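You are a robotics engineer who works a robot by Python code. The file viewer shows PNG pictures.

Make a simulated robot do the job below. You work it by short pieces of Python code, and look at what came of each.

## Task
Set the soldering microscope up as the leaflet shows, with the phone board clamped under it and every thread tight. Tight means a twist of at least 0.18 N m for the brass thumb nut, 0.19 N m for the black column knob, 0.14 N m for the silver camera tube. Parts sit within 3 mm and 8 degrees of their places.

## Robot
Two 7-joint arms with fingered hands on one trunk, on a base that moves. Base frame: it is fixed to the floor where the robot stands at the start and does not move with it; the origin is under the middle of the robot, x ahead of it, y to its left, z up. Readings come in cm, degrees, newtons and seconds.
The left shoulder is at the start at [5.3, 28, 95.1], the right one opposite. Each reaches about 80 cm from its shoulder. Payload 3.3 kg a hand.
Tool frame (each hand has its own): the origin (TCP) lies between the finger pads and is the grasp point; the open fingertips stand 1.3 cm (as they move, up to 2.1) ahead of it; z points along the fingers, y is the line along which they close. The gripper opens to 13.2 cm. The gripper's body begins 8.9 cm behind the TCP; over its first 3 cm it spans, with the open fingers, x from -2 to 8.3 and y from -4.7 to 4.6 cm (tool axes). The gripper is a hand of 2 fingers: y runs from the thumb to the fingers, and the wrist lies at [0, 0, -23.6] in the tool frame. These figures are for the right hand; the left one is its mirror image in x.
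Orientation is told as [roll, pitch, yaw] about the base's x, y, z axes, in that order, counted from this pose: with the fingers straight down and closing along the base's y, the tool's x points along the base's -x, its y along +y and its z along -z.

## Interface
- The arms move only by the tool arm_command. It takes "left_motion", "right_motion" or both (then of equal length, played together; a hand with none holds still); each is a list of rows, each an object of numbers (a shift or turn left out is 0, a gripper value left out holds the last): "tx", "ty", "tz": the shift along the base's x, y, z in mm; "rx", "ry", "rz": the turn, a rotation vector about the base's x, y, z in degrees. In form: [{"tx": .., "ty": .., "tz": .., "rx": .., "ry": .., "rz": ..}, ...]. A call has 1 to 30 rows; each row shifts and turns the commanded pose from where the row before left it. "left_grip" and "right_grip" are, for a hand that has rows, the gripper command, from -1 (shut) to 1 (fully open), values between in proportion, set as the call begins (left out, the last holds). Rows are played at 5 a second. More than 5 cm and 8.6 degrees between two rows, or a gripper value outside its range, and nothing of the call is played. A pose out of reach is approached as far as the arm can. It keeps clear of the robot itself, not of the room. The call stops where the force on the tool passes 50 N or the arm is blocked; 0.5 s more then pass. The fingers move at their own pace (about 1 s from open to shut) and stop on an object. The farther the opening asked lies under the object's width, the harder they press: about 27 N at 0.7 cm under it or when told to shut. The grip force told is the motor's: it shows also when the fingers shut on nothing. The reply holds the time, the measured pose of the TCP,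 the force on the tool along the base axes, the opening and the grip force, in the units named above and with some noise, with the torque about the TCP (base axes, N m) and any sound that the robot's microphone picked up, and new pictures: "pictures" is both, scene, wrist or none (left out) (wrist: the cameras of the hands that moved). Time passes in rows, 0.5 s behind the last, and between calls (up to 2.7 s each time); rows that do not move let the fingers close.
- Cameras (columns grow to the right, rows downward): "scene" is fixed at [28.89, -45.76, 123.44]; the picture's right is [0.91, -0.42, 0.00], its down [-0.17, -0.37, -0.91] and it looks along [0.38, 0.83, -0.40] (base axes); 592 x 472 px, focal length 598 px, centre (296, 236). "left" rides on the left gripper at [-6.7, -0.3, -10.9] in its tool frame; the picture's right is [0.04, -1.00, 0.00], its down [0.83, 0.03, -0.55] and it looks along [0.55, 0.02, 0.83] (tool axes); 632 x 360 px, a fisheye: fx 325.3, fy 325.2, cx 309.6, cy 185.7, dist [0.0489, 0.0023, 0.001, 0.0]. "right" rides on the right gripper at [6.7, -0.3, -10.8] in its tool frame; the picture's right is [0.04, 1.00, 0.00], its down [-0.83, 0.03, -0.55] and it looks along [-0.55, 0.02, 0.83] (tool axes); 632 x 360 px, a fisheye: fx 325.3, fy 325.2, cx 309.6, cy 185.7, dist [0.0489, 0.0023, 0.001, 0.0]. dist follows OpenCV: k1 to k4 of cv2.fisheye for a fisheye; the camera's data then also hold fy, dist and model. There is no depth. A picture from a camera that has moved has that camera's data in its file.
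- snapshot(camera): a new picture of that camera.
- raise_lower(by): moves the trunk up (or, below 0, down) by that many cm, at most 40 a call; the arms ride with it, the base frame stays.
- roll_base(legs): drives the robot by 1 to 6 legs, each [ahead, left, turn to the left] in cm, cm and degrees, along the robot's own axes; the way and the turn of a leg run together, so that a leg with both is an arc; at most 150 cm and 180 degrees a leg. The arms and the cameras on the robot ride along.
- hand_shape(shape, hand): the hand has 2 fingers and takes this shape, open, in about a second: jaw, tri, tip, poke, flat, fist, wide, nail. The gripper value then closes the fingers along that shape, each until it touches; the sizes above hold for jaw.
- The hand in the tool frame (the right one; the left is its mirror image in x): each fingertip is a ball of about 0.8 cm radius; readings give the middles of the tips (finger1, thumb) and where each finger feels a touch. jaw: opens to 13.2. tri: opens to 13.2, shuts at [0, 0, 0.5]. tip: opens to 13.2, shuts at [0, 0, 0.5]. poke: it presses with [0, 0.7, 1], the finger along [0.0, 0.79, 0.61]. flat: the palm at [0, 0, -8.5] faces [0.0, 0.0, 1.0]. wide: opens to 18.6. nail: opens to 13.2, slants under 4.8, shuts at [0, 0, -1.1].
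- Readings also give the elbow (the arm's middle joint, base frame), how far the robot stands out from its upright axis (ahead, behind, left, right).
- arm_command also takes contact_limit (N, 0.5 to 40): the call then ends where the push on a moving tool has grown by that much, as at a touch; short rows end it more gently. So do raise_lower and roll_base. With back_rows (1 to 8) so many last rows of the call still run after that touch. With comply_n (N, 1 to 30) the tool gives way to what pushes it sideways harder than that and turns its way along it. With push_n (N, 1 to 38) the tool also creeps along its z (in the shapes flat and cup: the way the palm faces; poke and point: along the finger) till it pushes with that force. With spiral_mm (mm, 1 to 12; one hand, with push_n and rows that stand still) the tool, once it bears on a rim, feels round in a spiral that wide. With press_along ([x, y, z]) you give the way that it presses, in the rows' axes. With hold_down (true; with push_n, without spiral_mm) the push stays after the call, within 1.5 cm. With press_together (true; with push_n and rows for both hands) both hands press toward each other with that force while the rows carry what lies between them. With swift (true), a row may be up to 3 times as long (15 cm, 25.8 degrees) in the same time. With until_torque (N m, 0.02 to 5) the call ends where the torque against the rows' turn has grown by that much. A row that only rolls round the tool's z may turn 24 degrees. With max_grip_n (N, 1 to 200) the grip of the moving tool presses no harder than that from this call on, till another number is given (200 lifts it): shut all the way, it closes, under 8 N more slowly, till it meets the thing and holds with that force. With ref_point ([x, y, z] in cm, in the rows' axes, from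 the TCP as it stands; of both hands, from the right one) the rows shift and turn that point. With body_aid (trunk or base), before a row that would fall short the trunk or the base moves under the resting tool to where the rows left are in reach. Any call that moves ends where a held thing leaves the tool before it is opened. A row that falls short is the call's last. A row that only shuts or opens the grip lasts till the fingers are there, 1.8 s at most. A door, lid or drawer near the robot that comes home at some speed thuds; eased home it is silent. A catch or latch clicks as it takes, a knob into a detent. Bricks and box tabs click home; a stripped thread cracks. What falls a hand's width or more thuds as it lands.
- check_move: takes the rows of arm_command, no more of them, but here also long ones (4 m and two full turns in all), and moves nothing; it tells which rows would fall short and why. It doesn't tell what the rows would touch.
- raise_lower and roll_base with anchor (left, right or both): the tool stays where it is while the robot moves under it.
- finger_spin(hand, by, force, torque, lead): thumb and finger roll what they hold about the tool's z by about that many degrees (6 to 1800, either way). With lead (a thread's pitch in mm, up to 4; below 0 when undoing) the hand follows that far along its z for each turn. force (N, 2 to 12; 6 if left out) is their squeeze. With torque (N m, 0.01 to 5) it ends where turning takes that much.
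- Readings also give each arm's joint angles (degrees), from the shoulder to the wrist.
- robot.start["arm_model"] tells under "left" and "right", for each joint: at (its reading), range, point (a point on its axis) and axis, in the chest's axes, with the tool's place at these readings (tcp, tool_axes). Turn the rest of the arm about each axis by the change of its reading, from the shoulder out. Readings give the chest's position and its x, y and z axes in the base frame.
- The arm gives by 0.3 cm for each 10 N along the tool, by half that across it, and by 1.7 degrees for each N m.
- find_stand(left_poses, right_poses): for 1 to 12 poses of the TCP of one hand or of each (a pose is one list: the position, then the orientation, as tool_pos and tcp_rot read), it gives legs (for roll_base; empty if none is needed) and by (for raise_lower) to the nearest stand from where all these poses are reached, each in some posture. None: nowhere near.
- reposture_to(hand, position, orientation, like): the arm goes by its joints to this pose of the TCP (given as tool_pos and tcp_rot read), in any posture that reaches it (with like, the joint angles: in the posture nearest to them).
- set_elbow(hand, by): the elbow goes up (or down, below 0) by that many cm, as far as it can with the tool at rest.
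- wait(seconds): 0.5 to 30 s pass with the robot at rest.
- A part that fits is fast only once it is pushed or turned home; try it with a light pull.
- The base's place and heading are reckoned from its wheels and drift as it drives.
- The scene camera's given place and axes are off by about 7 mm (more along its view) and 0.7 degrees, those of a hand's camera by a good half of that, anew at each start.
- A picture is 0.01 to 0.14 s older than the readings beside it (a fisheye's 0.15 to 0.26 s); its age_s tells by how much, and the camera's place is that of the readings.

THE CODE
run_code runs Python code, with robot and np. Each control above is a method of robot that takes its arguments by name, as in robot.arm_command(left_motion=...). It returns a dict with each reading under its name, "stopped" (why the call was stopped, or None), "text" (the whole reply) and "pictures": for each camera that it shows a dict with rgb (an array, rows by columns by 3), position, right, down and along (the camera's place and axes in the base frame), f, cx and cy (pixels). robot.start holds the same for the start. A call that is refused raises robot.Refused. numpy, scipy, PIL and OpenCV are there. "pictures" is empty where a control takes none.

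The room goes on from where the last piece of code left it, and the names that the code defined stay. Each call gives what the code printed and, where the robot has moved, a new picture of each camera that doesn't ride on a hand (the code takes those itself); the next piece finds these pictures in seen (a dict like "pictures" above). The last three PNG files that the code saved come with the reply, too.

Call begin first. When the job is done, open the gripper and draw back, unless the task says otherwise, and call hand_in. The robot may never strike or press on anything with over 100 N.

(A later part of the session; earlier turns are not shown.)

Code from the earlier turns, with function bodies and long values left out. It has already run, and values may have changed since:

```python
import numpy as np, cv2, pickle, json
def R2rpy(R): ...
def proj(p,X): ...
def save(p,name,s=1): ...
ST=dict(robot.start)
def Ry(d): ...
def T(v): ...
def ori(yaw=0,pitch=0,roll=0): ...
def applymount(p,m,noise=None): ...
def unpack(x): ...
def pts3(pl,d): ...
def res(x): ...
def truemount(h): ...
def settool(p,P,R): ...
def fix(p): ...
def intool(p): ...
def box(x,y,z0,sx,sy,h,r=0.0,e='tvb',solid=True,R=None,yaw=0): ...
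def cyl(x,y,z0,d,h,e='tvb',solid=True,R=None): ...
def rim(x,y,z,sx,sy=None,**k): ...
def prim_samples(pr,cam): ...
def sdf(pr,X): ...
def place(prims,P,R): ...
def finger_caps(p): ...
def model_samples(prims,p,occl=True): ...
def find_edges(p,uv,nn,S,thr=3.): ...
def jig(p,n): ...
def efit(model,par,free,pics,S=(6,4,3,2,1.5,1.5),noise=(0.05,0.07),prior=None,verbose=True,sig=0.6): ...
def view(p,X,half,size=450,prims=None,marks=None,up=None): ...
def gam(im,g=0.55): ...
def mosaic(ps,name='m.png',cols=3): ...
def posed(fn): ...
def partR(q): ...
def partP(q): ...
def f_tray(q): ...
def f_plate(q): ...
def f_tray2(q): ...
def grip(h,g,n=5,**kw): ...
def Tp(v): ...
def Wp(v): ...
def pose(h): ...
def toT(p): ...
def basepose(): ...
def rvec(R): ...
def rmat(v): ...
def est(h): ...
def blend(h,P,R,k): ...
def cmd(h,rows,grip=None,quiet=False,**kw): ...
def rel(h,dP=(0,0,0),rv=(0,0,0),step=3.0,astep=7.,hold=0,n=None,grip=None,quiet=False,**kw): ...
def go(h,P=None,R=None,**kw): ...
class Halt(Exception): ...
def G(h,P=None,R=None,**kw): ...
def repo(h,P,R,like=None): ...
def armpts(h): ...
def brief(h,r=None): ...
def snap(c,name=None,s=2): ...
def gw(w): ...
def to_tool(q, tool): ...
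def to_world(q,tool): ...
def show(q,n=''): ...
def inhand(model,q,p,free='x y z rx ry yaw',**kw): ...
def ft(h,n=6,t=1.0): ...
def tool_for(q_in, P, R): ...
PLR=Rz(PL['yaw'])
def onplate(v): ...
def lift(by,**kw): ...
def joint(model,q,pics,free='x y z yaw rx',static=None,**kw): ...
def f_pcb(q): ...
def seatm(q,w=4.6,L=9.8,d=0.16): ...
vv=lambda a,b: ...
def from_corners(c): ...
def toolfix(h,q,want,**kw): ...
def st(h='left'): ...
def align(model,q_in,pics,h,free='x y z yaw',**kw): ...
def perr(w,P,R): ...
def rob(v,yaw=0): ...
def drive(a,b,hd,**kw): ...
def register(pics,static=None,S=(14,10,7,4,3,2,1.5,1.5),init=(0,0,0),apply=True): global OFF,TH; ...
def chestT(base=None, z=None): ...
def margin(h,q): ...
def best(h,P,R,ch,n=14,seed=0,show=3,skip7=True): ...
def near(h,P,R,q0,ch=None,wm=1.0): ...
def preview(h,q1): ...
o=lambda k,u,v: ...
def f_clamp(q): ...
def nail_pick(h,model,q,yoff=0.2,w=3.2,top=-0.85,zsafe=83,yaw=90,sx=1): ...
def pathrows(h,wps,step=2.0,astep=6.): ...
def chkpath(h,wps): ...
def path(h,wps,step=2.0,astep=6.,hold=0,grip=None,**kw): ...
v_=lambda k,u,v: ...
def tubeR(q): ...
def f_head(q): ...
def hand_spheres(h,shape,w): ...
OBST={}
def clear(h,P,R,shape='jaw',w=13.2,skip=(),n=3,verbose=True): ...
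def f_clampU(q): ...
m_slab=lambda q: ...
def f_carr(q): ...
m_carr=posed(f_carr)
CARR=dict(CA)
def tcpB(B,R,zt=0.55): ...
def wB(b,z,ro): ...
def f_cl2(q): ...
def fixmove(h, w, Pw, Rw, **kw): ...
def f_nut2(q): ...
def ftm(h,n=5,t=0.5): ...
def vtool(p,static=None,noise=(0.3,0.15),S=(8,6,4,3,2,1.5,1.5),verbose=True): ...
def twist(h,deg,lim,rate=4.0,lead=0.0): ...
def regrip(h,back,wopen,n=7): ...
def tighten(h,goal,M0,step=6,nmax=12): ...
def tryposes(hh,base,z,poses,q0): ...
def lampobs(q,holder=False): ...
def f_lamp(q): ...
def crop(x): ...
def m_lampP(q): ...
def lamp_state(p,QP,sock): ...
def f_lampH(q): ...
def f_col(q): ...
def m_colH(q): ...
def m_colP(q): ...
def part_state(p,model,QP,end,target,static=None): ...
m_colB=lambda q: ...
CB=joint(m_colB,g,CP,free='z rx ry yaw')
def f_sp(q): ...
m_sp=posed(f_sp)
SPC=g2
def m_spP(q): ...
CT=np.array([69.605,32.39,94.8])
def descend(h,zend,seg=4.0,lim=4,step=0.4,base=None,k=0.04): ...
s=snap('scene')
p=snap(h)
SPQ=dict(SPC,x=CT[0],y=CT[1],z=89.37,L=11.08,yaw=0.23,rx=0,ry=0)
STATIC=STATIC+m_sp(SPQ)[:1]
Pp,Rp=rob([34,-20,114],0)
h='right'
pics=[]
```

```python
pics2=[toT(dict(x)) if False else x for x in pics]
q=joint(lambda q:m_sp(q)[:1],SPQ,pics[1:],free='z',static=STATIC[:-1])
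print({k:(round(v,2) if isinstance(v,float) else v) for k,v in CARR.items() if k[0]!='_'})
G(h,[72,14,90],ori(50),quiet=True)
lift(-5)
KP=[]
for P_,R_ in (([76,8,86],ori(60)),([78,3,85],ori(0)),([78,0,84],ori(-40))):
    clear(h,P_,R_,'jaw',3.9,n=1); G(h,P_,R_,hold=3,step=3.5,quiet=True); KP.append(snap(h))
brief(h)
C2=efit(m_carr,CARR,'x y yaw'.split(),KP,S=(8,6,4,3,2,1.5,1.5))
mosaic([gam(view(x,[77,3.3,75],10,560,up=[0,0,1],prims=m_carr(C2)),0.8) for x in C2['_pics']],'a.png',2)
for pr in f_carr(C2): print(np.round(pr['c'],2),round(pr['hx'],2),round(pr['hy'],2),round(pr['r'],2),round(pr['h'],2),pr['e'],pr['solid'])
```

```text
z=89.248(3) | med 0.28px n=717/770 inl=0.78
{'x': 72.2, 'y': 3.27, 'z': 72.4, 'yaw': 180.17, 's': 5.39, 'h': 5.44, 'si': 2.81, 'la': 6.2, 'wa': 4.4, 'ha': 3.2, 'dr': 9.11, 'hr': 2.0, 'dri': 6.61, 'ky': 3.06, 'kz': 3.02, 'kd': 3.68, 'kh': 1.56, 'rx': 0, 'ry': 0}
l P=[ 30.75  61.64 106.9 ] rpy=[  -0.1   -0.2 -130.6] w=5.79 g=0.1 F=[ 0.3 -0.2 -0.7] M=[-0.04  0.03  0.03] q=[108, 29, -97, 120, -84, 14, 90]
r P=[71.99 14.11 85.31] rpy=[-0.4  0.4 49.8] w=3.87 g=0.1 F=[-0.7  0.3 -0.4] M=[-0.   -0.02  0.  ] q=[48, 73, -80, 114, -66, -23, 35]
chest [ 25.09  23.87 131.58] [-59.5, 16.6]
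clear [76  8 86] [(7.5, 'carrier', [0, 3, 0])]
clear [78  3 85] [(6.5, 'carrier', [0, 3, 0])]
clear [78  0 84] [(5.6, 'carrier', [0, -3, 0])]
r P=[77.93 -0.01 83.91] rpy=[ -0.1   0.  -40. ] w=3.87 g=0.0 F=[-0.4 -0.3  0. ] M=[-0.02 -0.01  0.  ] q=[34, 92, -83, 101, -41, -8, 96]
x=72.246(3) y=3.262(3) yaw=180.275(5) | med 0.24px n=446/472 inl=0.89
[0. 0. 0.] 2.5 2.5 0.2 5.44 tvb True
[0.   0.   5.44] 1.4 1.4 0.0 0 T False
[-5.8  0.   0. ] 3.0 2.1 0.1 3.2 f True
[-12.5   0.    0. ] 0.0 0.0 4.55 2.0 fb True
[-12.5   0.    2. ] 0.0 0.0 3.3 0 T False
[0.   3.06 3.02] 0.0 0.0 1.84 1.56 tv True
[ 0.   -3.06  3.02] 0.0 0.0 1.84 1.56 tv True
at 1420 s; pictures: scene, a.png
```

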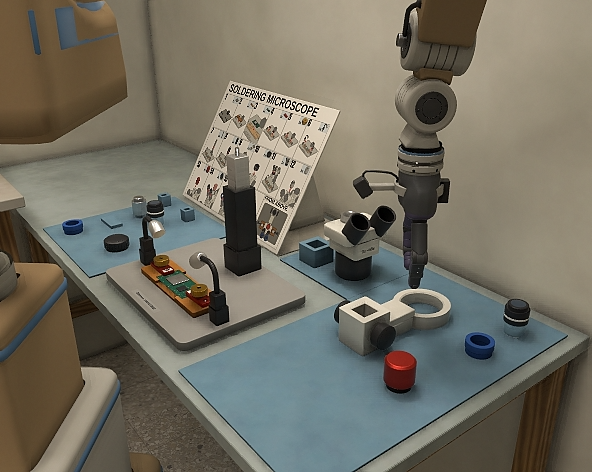

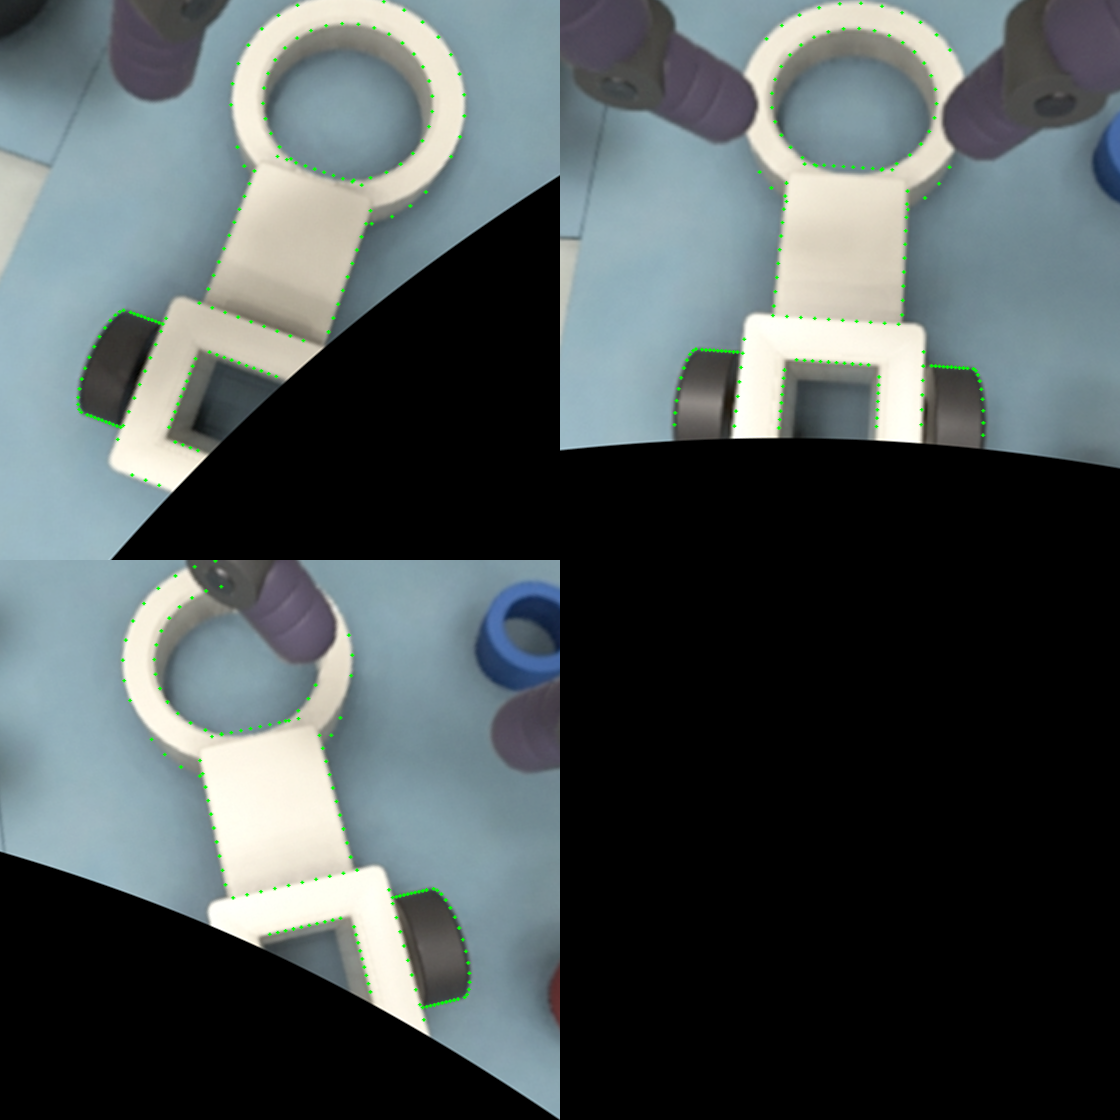

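```python
C2.pop('_pics',None); CARR=C2; OBST['carrier']=m_carr(CARR)
xg=4.5
Pg=partP(CARR)+partR(CARR)@[-xg,0,2.95]; Rg=ori(CARR['yaw']-180)
clear(h,Pg,Rg,'jaw',6.0)
G(h,Pg+[0,0,6],Rg,grip=gw(6.0),hold=2,quiet=True)
G(h,Pg,Rg,step=1.5,hold=3,contact_limit=3)
p=snap(h); q=efit(m_carr,CARR,'x y yaw'.split(),[p],S=(6,4,3,2,1.5,1.5))
e=p['tool'][1].T@(partP(q)+partR(q)@[-xg,0,2.45]-p['tool'][0]); print(e)
rel(h,p['tool'][1]@(e-[0,0,0.5]),n=1,hold=2,quiet=True)
F0,M0,_=ftm(h,8)
grip(h,-1,7,max_grip_n=200); print(ST['right_fingertips'])
p0=snap(h); QI=inhand(m_carr,to_tool(q,p0['tool']),p0,free='x y z yaw',S=(6,4,3,2,1.5,1.5))
r=rel(h,[0,0,0.6],n=3,hold=1)
F,M,_=ftm(h,8); print('load',F-F0,(M-M0).round(3))
p=snap(h); Q2=inhand(m_carr,QI,p,free='x y z yaw rx ry',S=(8,6,4,3,2,1.5,1.5))
save(gam(view(p,est(h)[0],9,700,prims=m_carr(to_world(Q2,p['tool']))),0.8),'a.png')
```

```text
clear [76.7  3.3 75.4] [(0.8, 'carrier', [0, -4, 0]), (6.6, 'red', [0, -5, -3]), (7.1, 'head', [0, 6, -5])]
r P=[76.75  3.31 75.25] rpy=[0.  0.2 0.4] w=6.01 g=0.2 F=[-0.   0.4  0. ] M=[ 0.   -0.03  0.  ] q=[28, 75, -84, 87, -34, -11, 55]
x=72.285(5) y=3.262(5) yaw=180.281(8) | med 0.27px n=166/208 inl=0.74
[ 0.03 -0.01  0.4 ]
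r P=[76.74  3.19 75.29] rpy=[0.  0.2 0.4] w=3.91 g=27.6 F=[ 0.1 -0.4  0.1] M=[-0.01 -0.03 -0.01] q=[28, 75, -84, 88, -34, -11, 55] | right_touch: [[0.09, 2.14, 0.48], [-0.01, -2.21, 0.37]]
[[0.0, 2.62, 0.43], [0.03, -2.76, 0.44]]
x=4.522(0) y=0.086(0) z=2.945(1) yaw=0.023(4) | med 0.28px n=142/186 inl=0.81
  world [72.21  3.29 72.4 ] rx,ry,yaw [  -0.     -0.01 -179.69]
r P=[76.74  3.26 75.74] rpy=[0.  0.2 0.5] w=3.87 g=27.5 F=[-0.2 -0.1 -5.7] M=[ 0.01 -0.02  0.04] q=[28, 76, -84, 89, -35, -11, 55] | right_touch: [[-0.01, 2.21, 0.5], [-0.06, -2.2, 0.49]]
load [ 0.1  -0.15 -5.84] [ 0.01 -0.04  0.01]
x=4.342(1) y=0.074(1) z=3.274(1) yaw=0.126(5) rx=0.244(12) ry=3.930(5) | med 0.30px n=144/183 inl=0.81
  world [72.41  3.27 72.59] rx,ry,yaw [  -0.22   -3.93 -179.58]
at 1437 s; pictures: scene, a.png
```

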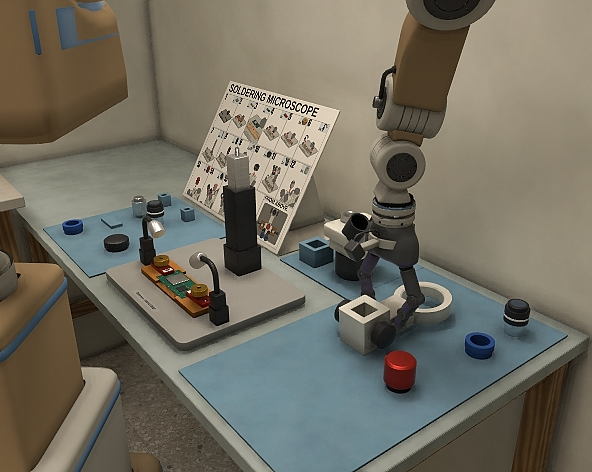

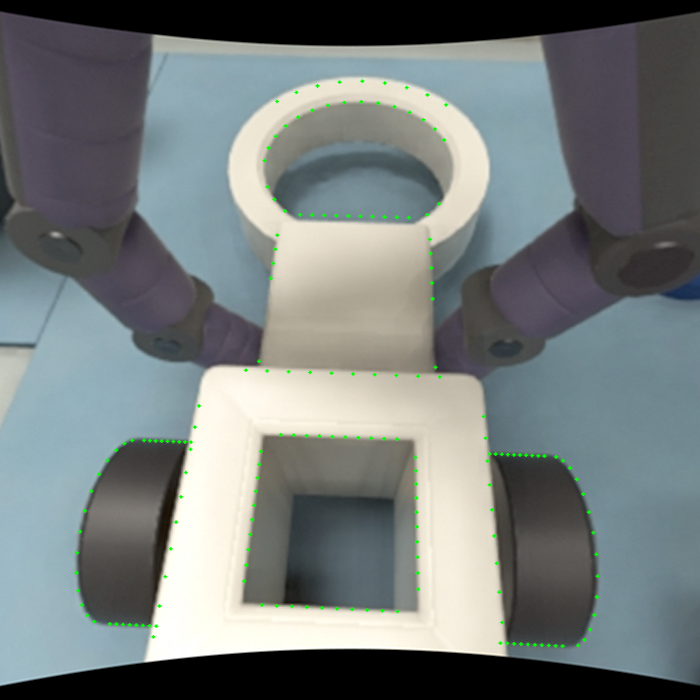

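```python
r=rel(h,[0,0,-0.55],n=4,contact_limit=8,hold=1)
grip(h,gw(5.6),4,quiet=True)
p=snap(h); q=efit(m_carr,q,'x y yaw'.split(),[p],S=(8,6,4,3,2,1.5,1.5))
xg=3.68
e=p['tool'][1].T@(partP(q)+partR(q)@[-xg,0,2.5]-p['tool'][0]); print(e)
rel(h,p['tool'][1]@(e-[0,-0.05,0.45]),n=3,hold=2,contact_limit=3)
F0,M0,_=ftm(h,8)
grip(h,-1,7,max_grip_n=200); print(ST['right_fingertips'])
p0=snap(h); QI=inhand(m_carr,to_tool(q,p0['tool']),p0,free='x y z yaw',S=(6,4,3,2,1.5,1.5))
r=rel(h,[0,0,0.8],n=3,hold=1)
p=snap(h); Q1=inhand(m_carr,QI,p,free='x y z yaw rx ry',S=(8,6,4,3,2,1.5,1.5))
F,M,_=ftm(h,8); print('load',F-F0,(M-M0).round(3))
p=snap(h); Q2=inhand(m_carr,Q1,p,free='x y z yaw rx ry',S=(8,6,4,3,2,1.5,1.5))
save(gam(view(p,est(h)[0],9,700,prims=m_carr(to_world(Q2,p['tool']))),0.8),'a.png')
```

```text
r P=[76.71  3.06 75.43] rpy=[0.  0.2 0.4] w=3.88 g=26.6 F=[ 1.2  0.6 -5.6] M=[ 0.04  0.02 -0.01] q=[28, 76, -84, 88, -34, -11, 55] | right_touch: [[0.02, 2.28, 0.51], [0.05, -2.24, 0.41]]
x=72.269(5) y=3.074(5) yaw=180.217(8) | med 0.29px n=162/206 inl=0.76
[0.82 0.1  0.44]
r P=[75.9   3.19 75.6 ] rpy=[0.  0.2 0.4] w=5.63 g=0.0 F=[ 0.4 -0.  -0.3] M=[-0.02 -0.03  0.  ] q=[27, 76, -84, 90, -34, -12, 55]
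r P=[75.72  3.3  75.41] rpy=[0.  0.2 0.4] w=3.99 g=26.6 F=[ 0.6 -0.8 -0.1] M=[-0.01 -0.03  0.  ] q=[27, 76, -84, 90, -34, -12, 56] | right_touch: [[0.01, 2.1, 0.46], [0.04, -2.34, 0.37]]
[[0.03, 2.6, 0.38], [-0.02, -2.85, 0.43]]
x=3.686(0) y=-0.005(0) z=3.084(1) yaw=-0.014(5) | med 0.43px n=177/224 inl=0.78
  world [72.15  3.23 72.35] rx,ry,yaw [  -0.01    0.01 -179.77]
r P=[76.    3.39 76.42] rpy=[0.  0.2 0.4] w=3.97 g=26.9 F=[-0.8 -0.2 -5.8] M=[-0.03  0.01  0.01] q=[28, 77, -83, 92, -35, -13, 56] | right_touch: [[0.0, 2.12, 0.35], [0.04, -2.28, 0.39]]
x=3.762(1) y=-0.000(1) z=3.016(1) yaw=0.055(5) rx=0.121(10) ry=-1.462(5) | med 0.39px n=176/223 inl=0.69
  world [72.15  3.3  73.31] rx,ry,yaw [  -0.13    1.47 -179.71]
load [-0.1   0.02 -6.13] [-0.   -0.01  0.01]
x=3.774(1) y=0.003(1) z=3.008(1) yaw=0.037(5) rx=0.092(10) ry=-1.661(5) | med 0.47px n=175/222 inl=0.70
  world [72.15  3.33 73.33] rx,ry,yaw [  -0.1     1.67 -179.74]
at 1454 s; pictures: scene, a.png
```

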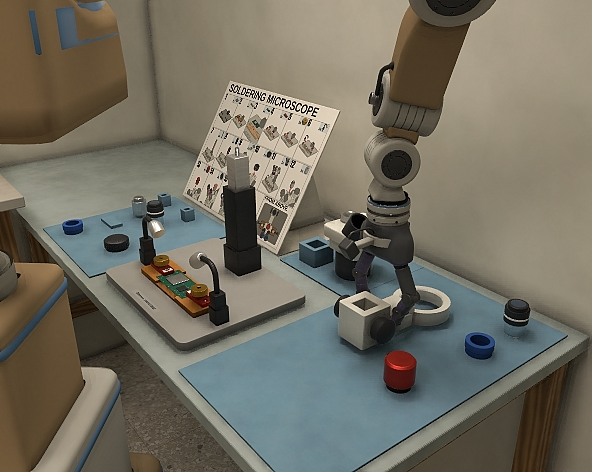

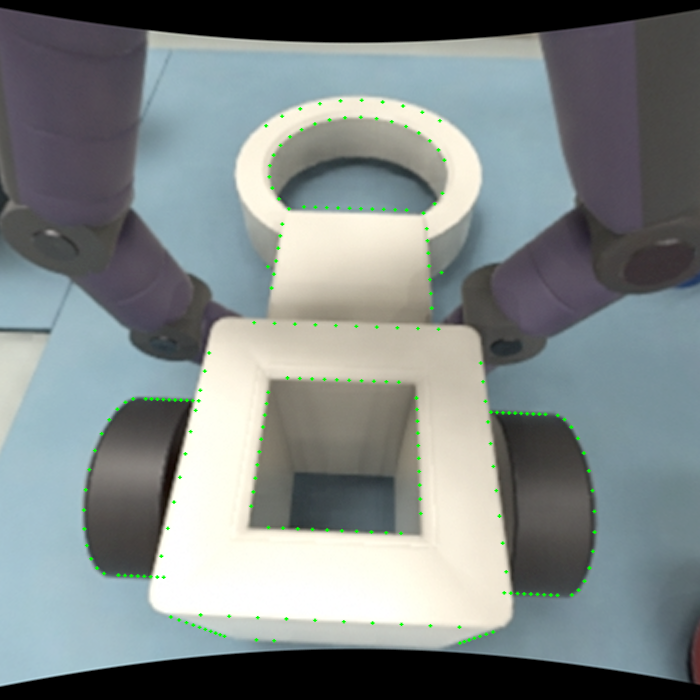

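```python
QI=Q2; OBST.pop('carrier',None)
Pt,Rt=tool_for(QI,CT+[0,0,2.4],PLR); print(Pt,R2rpy(Rt))
wps=[([75.5,4,84],ori(0)),([73,9,92],ori(10)),([72,11,93],ori(90)),([70,14,96],ori(175)),([67,22,101.5],Rt),(Pt+[0,0,1],Rt),(Pt,Rt)]
chkpath(h,wps+[(Pt-[0,0,8],Rt)])
```

```text
[ 65.91  32.37 100.3 ] [   0.09   -1.48 -179.63]
every row is in reach
right fingertips at the last pose, as now bent (base frame): [[57.4, 44.0, 91.9], [56.1, 49.3, 91.9]]
at 1454 s; pictures: scene
```

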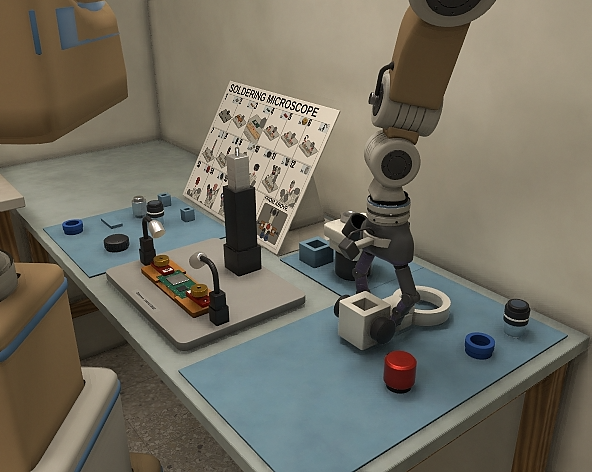

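```python
path(h,wps[:1],step=1.5,hold=1)
p=snap(h); Q=inhand(m_carr,QI,p,free='x y z yaw rx ry',S=(8,6,4,3,2,1.5,1.5))
if abs(Q['ry'])<4 and abs(Q['z']-QI['z'])<0.25:
    path(h,wps[1:5],step=1.5,astep=5,hold=2)
    p=snap(h); Q=inhand(m_carr,Q,p,free='x y z yaw rx ry',S=(8,6,4,3,2,1.5,1.5))
save(gam(view(p,est(h)[0],12,700,prims=m_carr(to_world(Q,p['tool']))),0.8),'a.png')
```

```text
r P=[75.36  4.13 84.04] rpy=[ 0.4 -0.2 -0.3] w=3.97 g=27.5 F=[-0.5 -0.2 -6.2] M=[-0.01  0.03 -0.01] q=[32, 89, -78, 109, -45, -15, 63] | right_touch: [[-0.01, 2.09, 0.44], [-0.04, -2.29, 0.41]]
x=3.785(1) y=0.003(1) z=2.989(1) yaw=0.055(5) rx=0.166(10) ry=-1.984(5) | med 0.42px n=168/221 inl=0.70
  world [71.67  4.05 81.03] rx,ry,yaw [  0.03   1.7  179.76]
r P=[ 67.06  21.78 101.37] rpy=[  -0.1   -1.5 -179.6] w=3.95 g=26.7 F=[-0.3  0.1 -5.3] M=[ 0.01 -0.04  0.  ] q=[106, 61, -110, 138, -80, 2, -55] | right_touch: [[0.01, 2.15, 0.43], [0.08, -2.34, 0.34]]
x=3.867(1) y=-0.002(1) z=2.901(1) yaw=0.042(5) rx=0.271(9) ry=-4.132(5) | med 0.28px n=147/216 inl=0.84
  world [70.88 21.92 98.44] rx,ry,yaw [ 0.25 -2.44  0.27]
at 1466 s; pictures: scene, a.png
```

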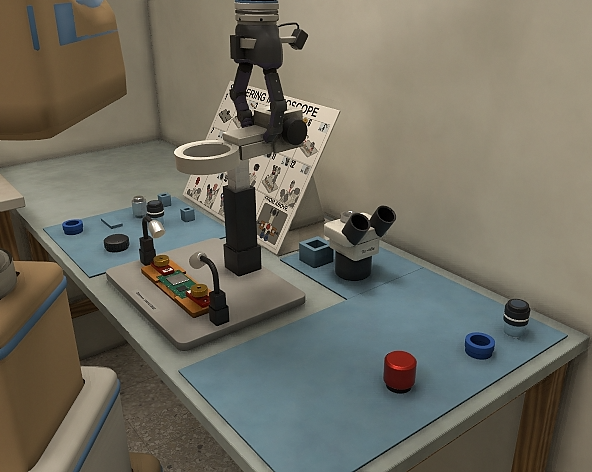

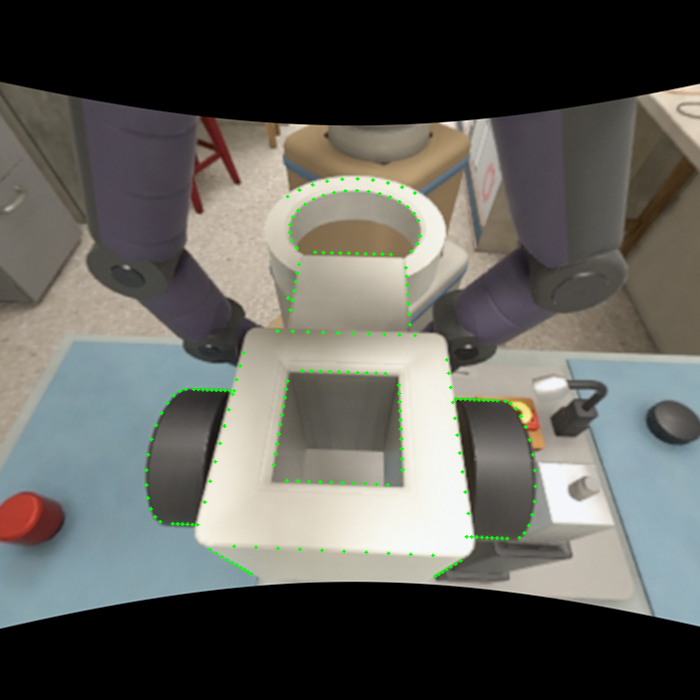

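```python
QI=Q
Pt,Rt=tool_for(dict(QI,ry=QI['ry']-0.4),CT+[0,0,2.3],PLR)
path(h,[(Pt+[0,-3,1.0],Rt),(Pt+[0,0,0.7],Rt),(Pt,Rt)],step=1.5,hold=2)
p=snap(h); QI=inhand(m_carr,QI,p,free='x y z yaw rx ry',S=(8,6,4,3,2,1.5,1.5))
w_,tip,pp=part_state(p,m_carr,QI,[0,0,0],CT); show(w_)
s=snap('scene')
mosaic([gam(view(pp,CT+[0,0,3],6,600,prims=m_carr(w_)+STATIC),0.8),gam(view(s,CT+[0,0,2],7,600,up=[0,0,1]),0.7)],'a.png')
```

```text
r P=[ 66.03  32.2  100.32] rpy=[   0.1   -4.6 -179.7] w=3.95 g=27.3 F=[ 0.  -0.1 -6.1] M=[ 0.01 -0.01  0.02] q=[106, 40, -115, 117, -69, 8, -55] | right_touch: [[0.02, 2.12, 0.39], [0.01, -2.35, 0.41]]
x=3.957(1) y=-0.003(1) z=2.847(1) yaw=0.045(5) rx=0.295(10) ry=-5.032(5) | med 0.23px n=141/213 inl=0.82
  world [69.74 32.32 97.15] rx,ry,yaw [ 0.11 -0.39  0.2 ]
 | med 0.51px n=135/603 inl=0.64
tool [ 66.68  32.71 102.06] (read [ 66.1   32.26 100.31] ) end - target [0.79 0.34 4.11] axis [-0.01 -0.    1.  ] yaw 0.18
 [70.4  32.73 98.91] rx,ry,yaw [ 0.22 -0.3   0.18]
at 1469 s; pictures: scene, a.png
```

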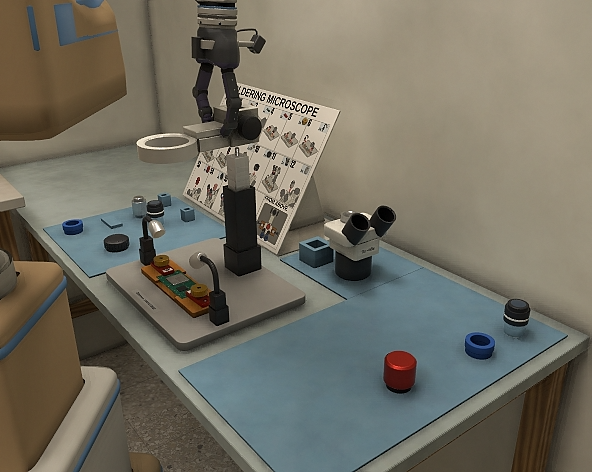

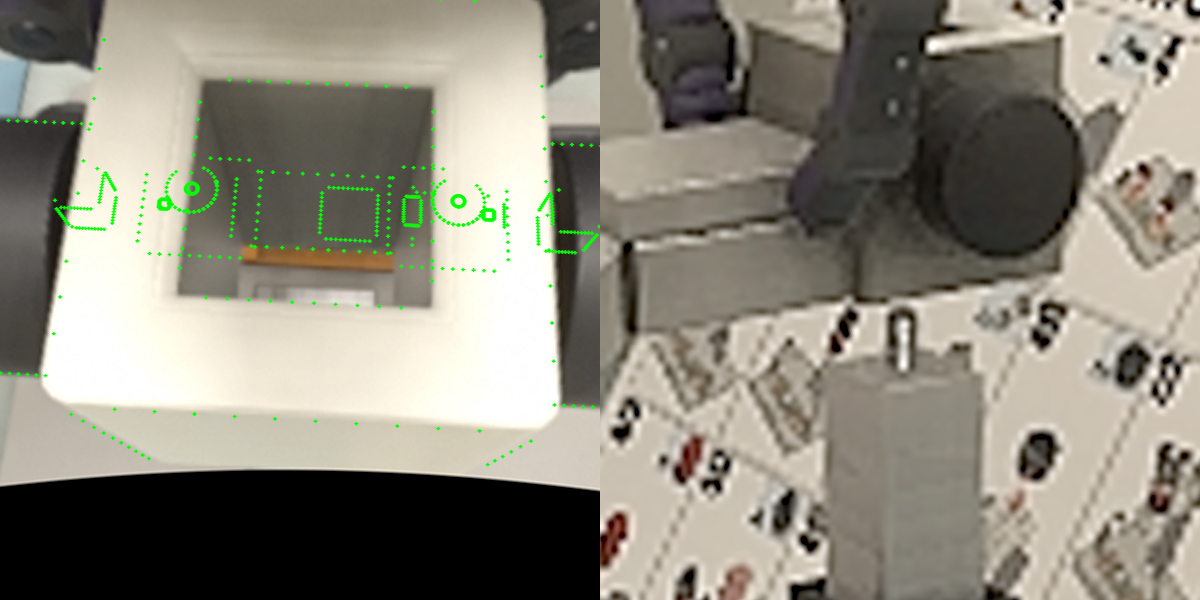

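```python
w_=to_world(QI,p['tool'])
ctop=place([rim(0,0,0,2.7,2.7)],CT,PLR); cbore=place([rim(0,0,0,2.81,2.81)],partP(w_),partR(w_))
v=view(p,CT+[-1.3,0,0.5],2.6,900)
im=gam(v,1.3).copy()
def drawrect(im,v,P,R,s,col):
    c=np.array([[-1,-1,0],[1,-1,0],[1,1,0],[-1,1,0],[-1,-1,0]])*s/2
    uv=proj(v,np.asarray(P)+c@R.T)
    for i in range(4): cv2.line(im,tuple((uv[i]*16).astype(int)),tuple((uv[i+1]*16).astype(int)),col,1,cv2.LINE_AA,4)
drawrect(im,v,CT,PLR,2.7,(255,0,255)); drawrect(im,v,partP(w_),partR(w_),2.81,(0,255,0)); drawrect(im,v,CT-[0,0,5.45],PLR,4.1,(0,128,255))
save(im,'a.png')
```

```text
at 1469 s; pictures: a.png
```

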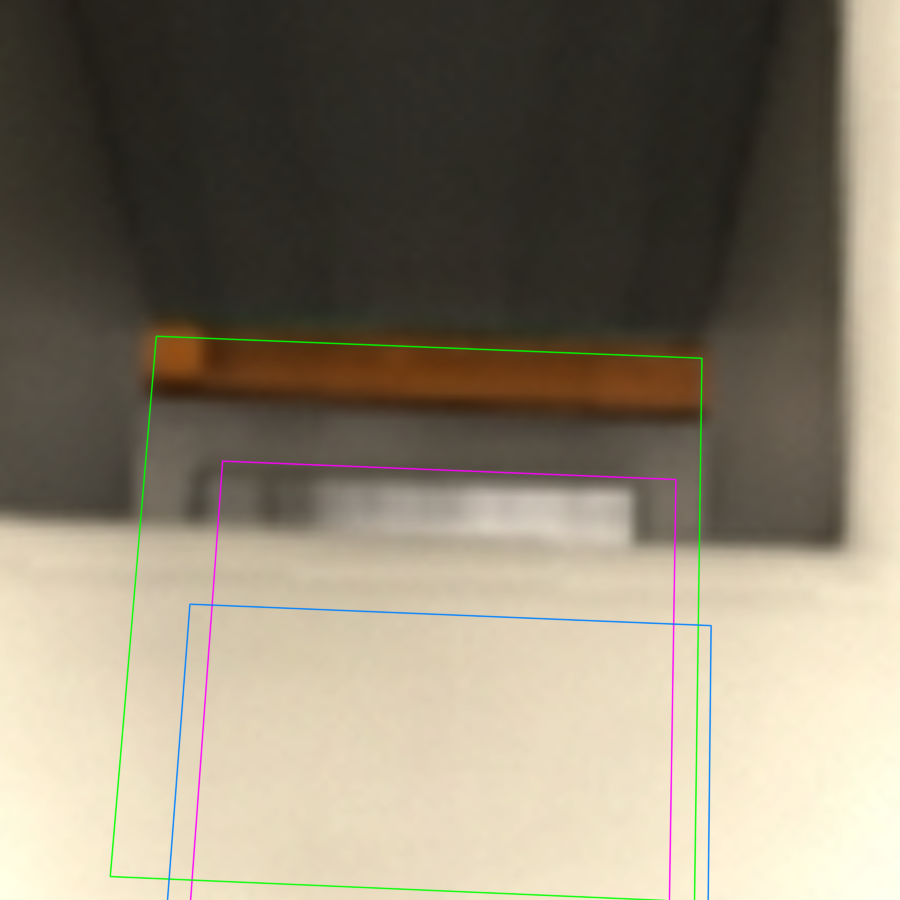

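```python
CTk=CT+[0.03,-0.21,0]
fixmove(h,w_,CTk+[0,0,0.5],PLR@Ry(0.3),n=5,hold=2,contact_limit=3)
p=snap(h); QI=inhand(m_carr,QI,p,free='x y z yaw rx ry',S=(8,6,4,3,2,1.5,1.5))
w_=to_world(QI,p['tool'])
v=view(p,CT+[-1.3,0,0.5],2.6,900); im=gam(v,0.9).copy()
drawrect(im,v,CTk,PLR,2.7,(255,0,255)); drawrect(im,v,partP(w_),partR(w_),2.81,(0,255,0)); save(im,'a.png')
s=snap('scene'); save(gam(view(s,CT+[0,0,2],7,600,up=[0,0,1]),0.7),'b.png')
```

```text
r P=[65.79 32.27 98.51] rpy=[   0.5   -5.  -179.7] w=3.95 g=27.0 F=[-0.2  0.2 -6.3] M=[ 0.02 -0.01 -0.02] q=[104, 39, -116, 115, -67, 6, -56] | right_touch: [[-0.01, 2.15, 0.41], [0.05, -2.33, 0.38]]
x=3.958(1) y=-0.002(1) z=2.832(1) yaw=0.034(5) rx=0.277(10) ry=-5.397(5) | med 0.39px n=153/216 inl=0.67
  world [69.57 32.22 95.33] rx,ry,yaw [-0.17 -0.2   0.24]
at 1470 s; pictures: scene, a.png, b.png
```

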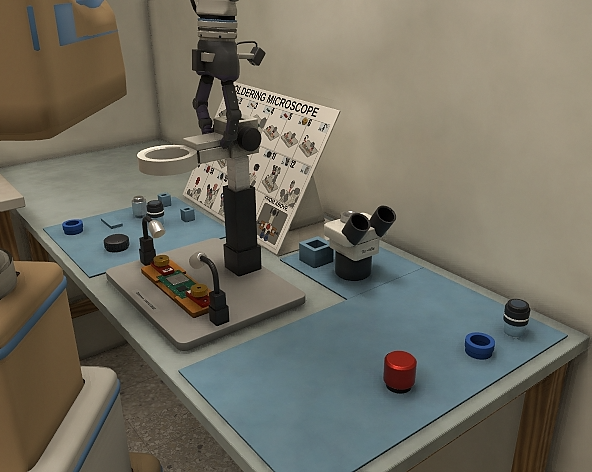

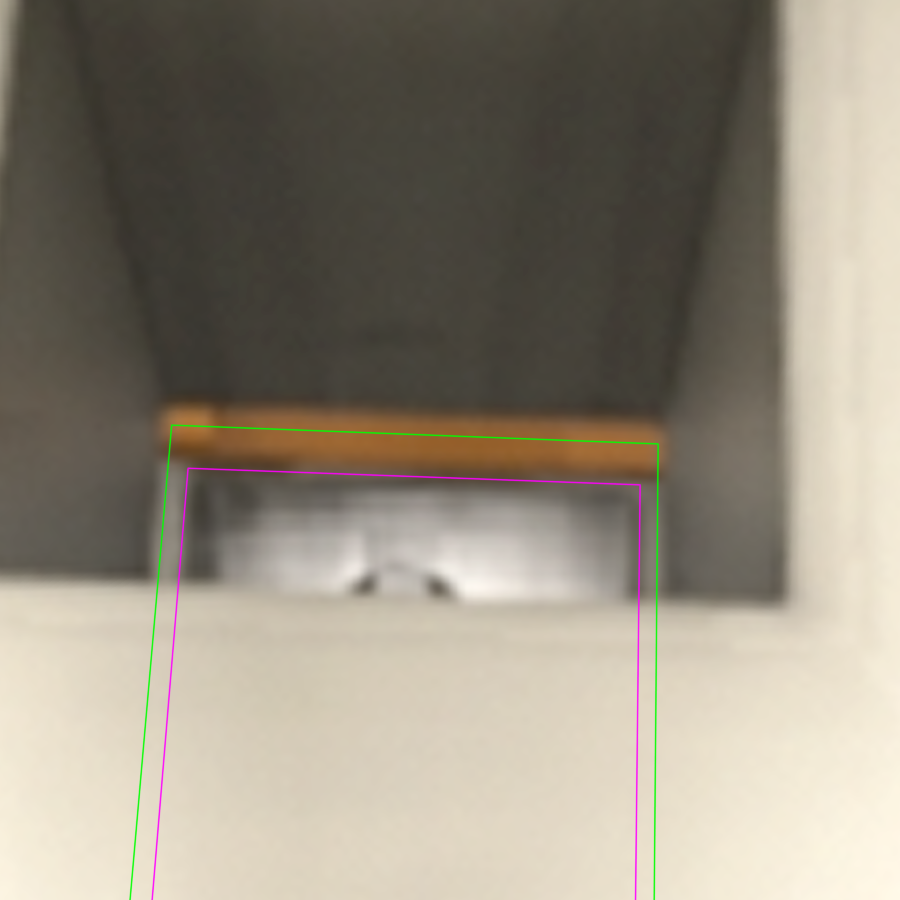

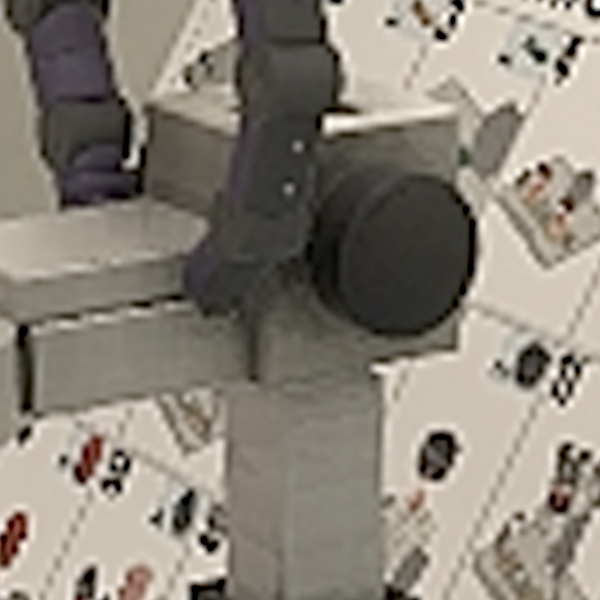

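```python
rel(h,[0.04,-0.03,0],n=1,quiet=True)
r=rel(h,[0,0,-2.0],n=10,contact_limit=2.5,hold=1)
p=snap(h); Q=inhand(m_carr,QI,p,free='x y z yaw rx ry',S=(10,8,6,4,3,2,1.5,1.5))
s=snap('scene')
mosaic([gam(view(p,CT+[0,0,2],5,600),0.9),gam(view(s,CT+[-3,0,0],10,600,up=[0,0,1]),0.7)],'a.png')
```

```text
r P=[65.79 32.17 96.5 ] rpy=[   0.4   -5.  -179.7] w=3.95 g=27.0 F=[ 0.7  0.3 -7.7] M=[ 0.   -0.04 -0.03] q=[100, 39, -117, 114, -66, 3, -58] | right_touch: [[-0.02, 2.06, 0.38], [0.01, -2.34, 0.4]]
x=3.957(1) y=-0.005(1) z=2.849(1) yaw=0.032(5) rx=0.326(10) ry=-5.129(5) | med 0.27px n=147/214 inl=0.77
  world [69.57 32.21 93.33] rx,ry,yaw [-0.1   0.04  0.2 ]
at 1473 s; pictures: scene, a.png
```

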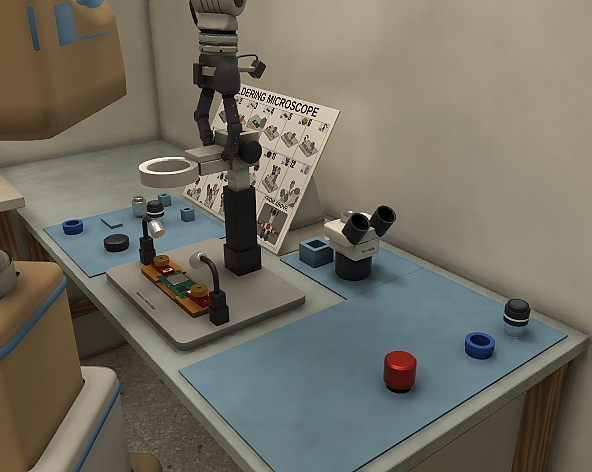

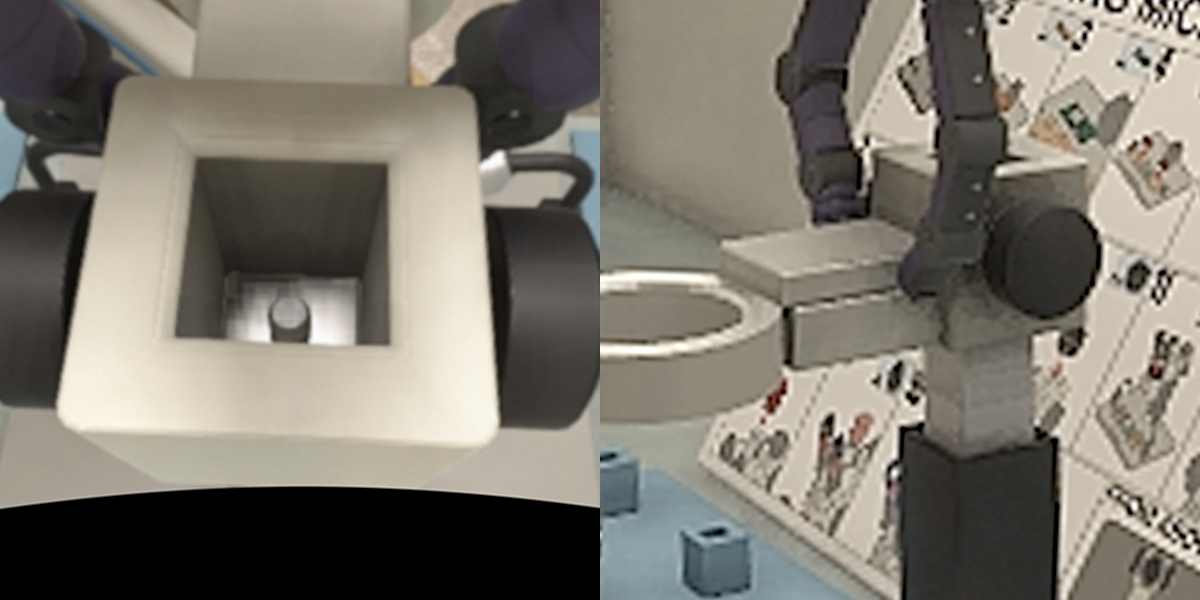

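```python
descend(h,92.2,seg=2.2,lim=5,step=0.3)
p=snap(h); Q=inhand(m_carr,Q,p,free='x y z yaw rx ry',S=(10,8,6,4,3,2,1.5,1.5))
s=snap('scene')
mosaic([gam(view(p,CT+[0,0,0],5,600),0.9),gam(view(s,CT+[-3,0,-3],10,600,up=[0,0,1]),0.7)],'a.png')
```

```text
[65.91 32.27 94.26] F [-0.5 -0.4 -6. ] M [-0.02 -0.01 -0.01] 
[65.86 32.14 92.45] F [-1.1  0.5 -4.3] M [ 0.01 -0.01 -0.01] stop
x=3.929(1) y=0.036(1) z=2.725(1) yaw=-0.149(7) rx=0.063(14) ry=-5.864(5) | med 0.33px n=169/218 inl=0.72
  world [69.57 32.12 89.4 ] rx,ry,yaw [-0.34 -0.7   0.03]
at 1479 s; pictures: scene, a.png
```

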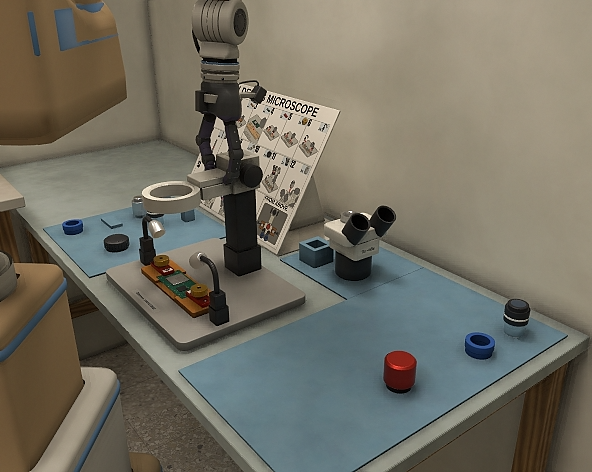

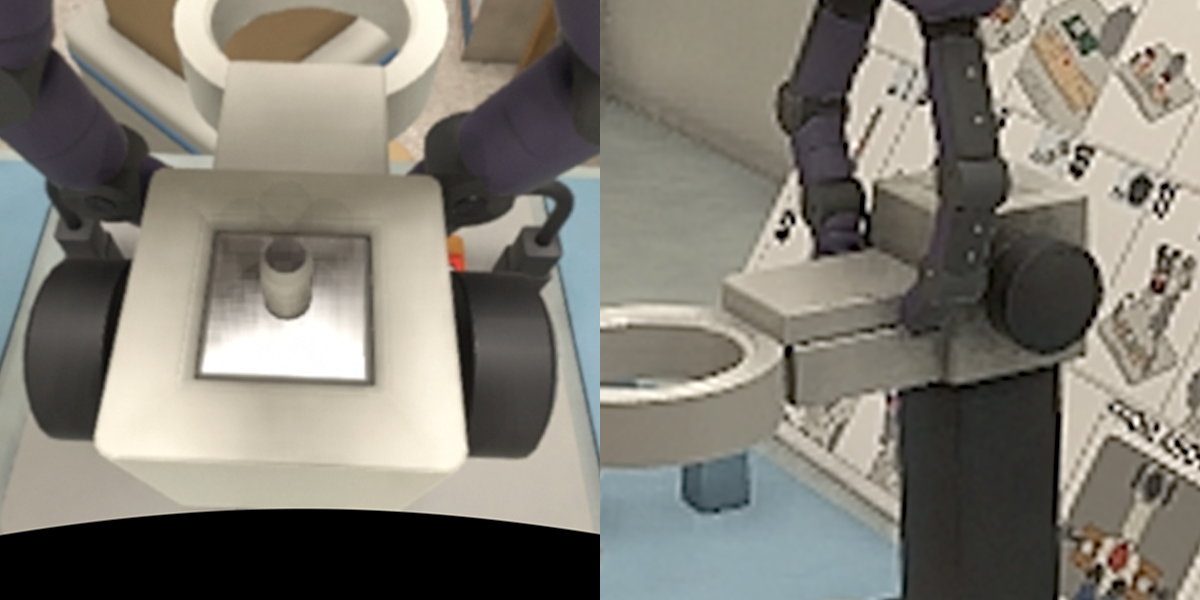

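```python
rel(h,[-0.02,0.02,-0.1],n=2,hold=2)
grip(h,gw(6.2),5)
CC=[snap(h)]
G(h,[66,32.3,101],ori(180),step=2,hold=3,quiet=True); CC.append(snap(h))
G(h,[64,30,103],ori(100),step=3,hold=3,quiet=True); CC.append(snap(h))
G(h,[62,32,102],ori(20),step=3,hold=3); CC.append(snap(h))
g=dict(CARR,x=CT[0],y=CT[1],z=89.38,yaw=0.23,rx=0,ry=-0.5)
CF=joint(m_carr,g,CC[1:],free='x y z yaw rx ry')
ring=partP(CF)+partR(CF)@[-12.5,0,2.0]; print('ring top',ring)
mosaic([gam(view(x,[63,32.3,92],11,450,up=[0,0,1],prims=m_carr(CF)),0.8) for x in CF['_pics']],'a.png',3)
```

```text
r P=[65.84 32.15 92.43] rpy=[   0.4   -5.  -179.7] w=3.97 g=27.0 F=[-0.3 -0.5 -2.5] M=[-0.02  0.03 -0.02] q=[96, 37, -120, 110, -61, 0, -60] | right_touch: [[-0.04, 2.06, 0.45], [-0.02, -2.33, 0.39]]
r P=[65.69 32.33 92.35] rpy=[   0.4   -5.  -179.7] w=6.21 g=0.1 F=[ 0.  -0.3 -0.2] M=[0.   0.01 0.  ] q=[96, 37, -120, 110, -61, 0, -60]
r P=[ 61.91  32.08 102.15] rpy=[-0.1  0.3 20.2] w=6.21 g=0.1 F=[-0.1 -0.1 -0. ] M=[ 0.   -0.04 -0.03] q=[111, 33, -114, 128, -70, 6, 122]
x=69.607(1) y=32.357(1) z=89.469(2) yaw=0.102(5) rx=-0.071(13) ry=-1.110(7) | med 0.39px n=1787/2110 inl=0.75
ring top [57.07 32.34 91.23]
at 1490 s; pictures: scene, a.png
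```

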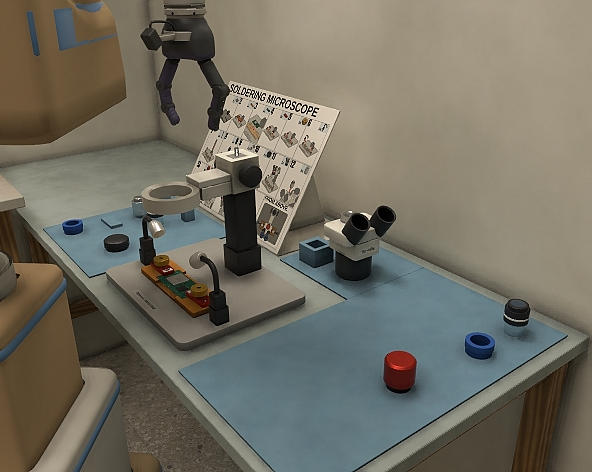

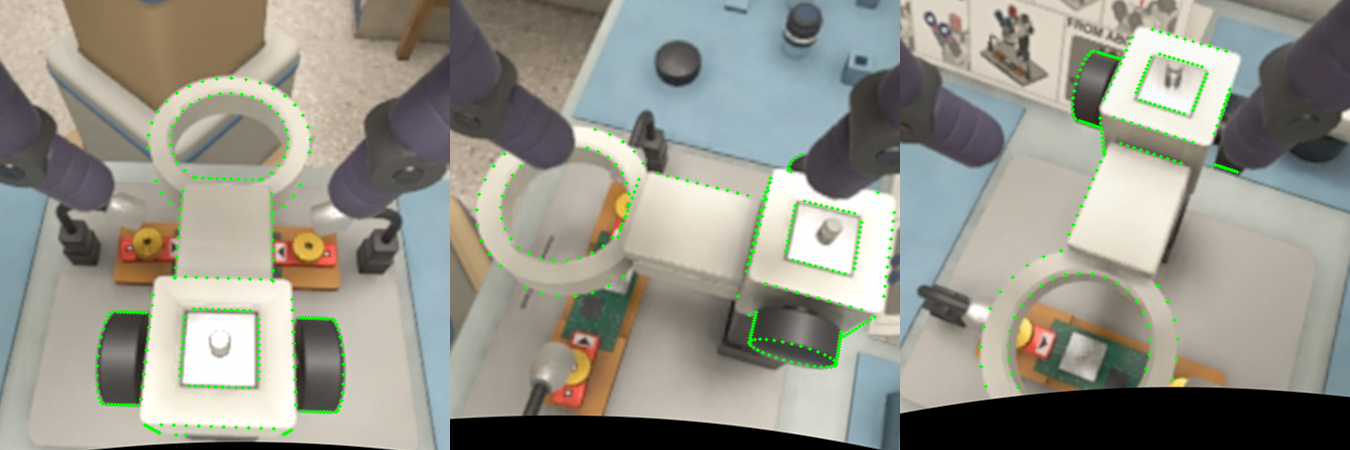

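```python
CF.pop('_pics',None); OBST['carrier']=m_carr(CF); STATIC=STATIC+m_carr(CF)
ps=[('knob',[55.7,57.9,74.2],ori(60),60),('hi',[55.7,57.9,90],ori(60),60),('via',[63,46,99],ori(70),60),('stud',[69.6,32.4,97],ori(90),30)]
for base in ([24.6,23.7,49.4],[22,31,50],[23,33,55],[24,34,45]):
    for z in (120,127):
        print(base,z,end=': '); tryposes('right',base,z,ps,[80,20,-115,70,-60,0,0])
```

```text
[24.6, 23.7, 49.4] 120: knob [  83  -23 -143   37  -45   31   67] 6.92 | hi [ 107  -23 -138   49  -53   44   71] 1.38 | via [ 124    8 -122   89  -64   33   59] 0.01 | stud [ 128   37 -124  116  -68   21   34] 0.01 | 
[24.6, 23.7, 49.4] 127: knob [  71  -23 -147   28  -40   27   65] 12.45 | hi [  95  -23 -138   44  -52   37   68] 3.17 | via [ 112    9 -121   88  -64   22   58] 0.01 | stud [ 113   38 -122  114  -67    9   32] 0.01 | 
[22, 31, 50] 120: knob [  79   -6 -113   52  -66    3   51] 0.02 | hi [ 108   -2 -119   77  -64   23   71] 0.01 | via [ 128   24 -122  108  -65   27   61] 0.0 | stud [ 135   53 -129  125  -74   18   26] 0.01 | 
[22, 31, 50] 127: knob [  68  -17 -127   26  -56   15   45] 0.15 | hi [  95   -3 -118   69  -65   14   65] 0.01 | via [ 115   24 -121  107  -65   15   60] 0.0 | stud [ 117   55 -125  123  -71    6   25] 0.01 | 
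[23, 33, 55] 120: knob [  82    6 -114   74  -64   -3   65] 0.01 | hi [ 111    7 -119   94  -63   17   81] 0.01 | via [ 131   34 -121  122  -67   24   69] 0.01 | stud [ 144   65 -133  137  -80   18   31] 0.05 | 
[23, 33, 55] 127: knob [  66    2 -104   54  -63  -11   47] 0.01 | hi [  97    7 -118   88  -63    8   76] 0.01 | via [ 117   34 -121  121  -66   11   68] 0.01 | stud [ 122   67 -128  134  -76    3   29] 0.03 | 
[24, 34, 45] 120: knob [  79   -8 -113   58  -66    0   54] 0.02 | hi [ 109   -6 -117   82  -64   21   73] 0.01 | via [ 128   21 -119  112  -64   26   63] 0.0 | stud [ 133   50 -127  128  -72   18   27] 0.01 | 
[24, 34, 45] 127: knob [ 41 -10 -36  39 -54 -70 -18] 0.01 | hi [  96   -7 -117   74  -65   12   67] 0.02 | via [ 115   21 -119  111  -63   15   62] 0.0 | stud [ 117   51 -124  126  -70    5   26] 0.01 |
at 1490 s; pictures: none, as the robot has not moved
```

```python
drive(23,33,55)
G(h,[60,48,104],ori(70),quiet=True); G('left',[None,None,112],quiet=True)
lift(-8)
pics=[]
for P_,R_ in (([60,46,97],ori(-20)),([60,47,92],ori(30)),([58,50,90],ori(80))):
    clear(h,P_,R_,'jaw',6.2,n=1); G(h,P_,R_,hold=3,step=3.5,quiet=True); pics.append(snap(h))
brief(h)
register(pics)
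mosaic([gam(x,0.7) for x in pics],'a.png',2)
```

```text
l P=[ 25.42  71.38 106.89] rpy=[  -0.1   -0.3 -124.9] w=5.79 g=0.1 F=[ 0.3 -0.1  0.2] M=[0.   0.06 0.01] q=[108, 29, -97, 120, -84, 14, 90]
r P=[ 59.32  44.79 102.04] rpy=[-0.1  0.2 25.8] w=6.21 g=0.0 F=[ 0.7 -1.5  0. ] M=[ 0.03 -0.01 -0.01] q=[111, 33, -114, 128, -70, 6, 122]
base [23.04 32.83 55.34] [36.6, 30.9, 45.7, 48.5]
l P=[ 25.44  71.24 104.06] rpy=[  -0.1   -0.2 -125. ] w=5.79 g=0.2 F=[-0.2  0.4  0.3] M=[0.02 0.01 0.02] q=[118, 29, -97, 120, -84, 24, 90]
r P=[60.14 48.06 95.92] rpy=[ 0.2  0.  69.9] w=6.21 g=0.1 F=[ 0.4  0.2 -0.5] M=[-0.04 -0.02 -0.01] q=[104, 32, -98, 119, -84, 9, 72]
chest [ 23.52  33.35 123.27] [-51.5, 24.6]
clear [60 46 97] [(6.8, 'carrier', [0, -4, 0])]
clear [60 47 92] [(6.3, 'carrier', [0, -5, -1])]
clear [58 50 90] [(7.1, 'lampL', [0, 4, 0])]
r P=[58.04 50.03 90.09] rpy=[ 0.  -0.1 80. ] w=6.21 g=0.0 F=[-0.5 -0.6  0.2] M=[ 0.02 -0.03  0.02] q=[108, 21, -120, 115, -62, 4, 66]
x=0.136(3) y=-0.081(3) z=-0.064(2) yaw=0.043(6) | med 0.30px n=650/807 inl=0.78
TH 13.306981162464243 OFF [-0.31  0.21  0.  ] base [22.91 32.93 55.29]
at 1505 s; pictures: scene, a.png
```

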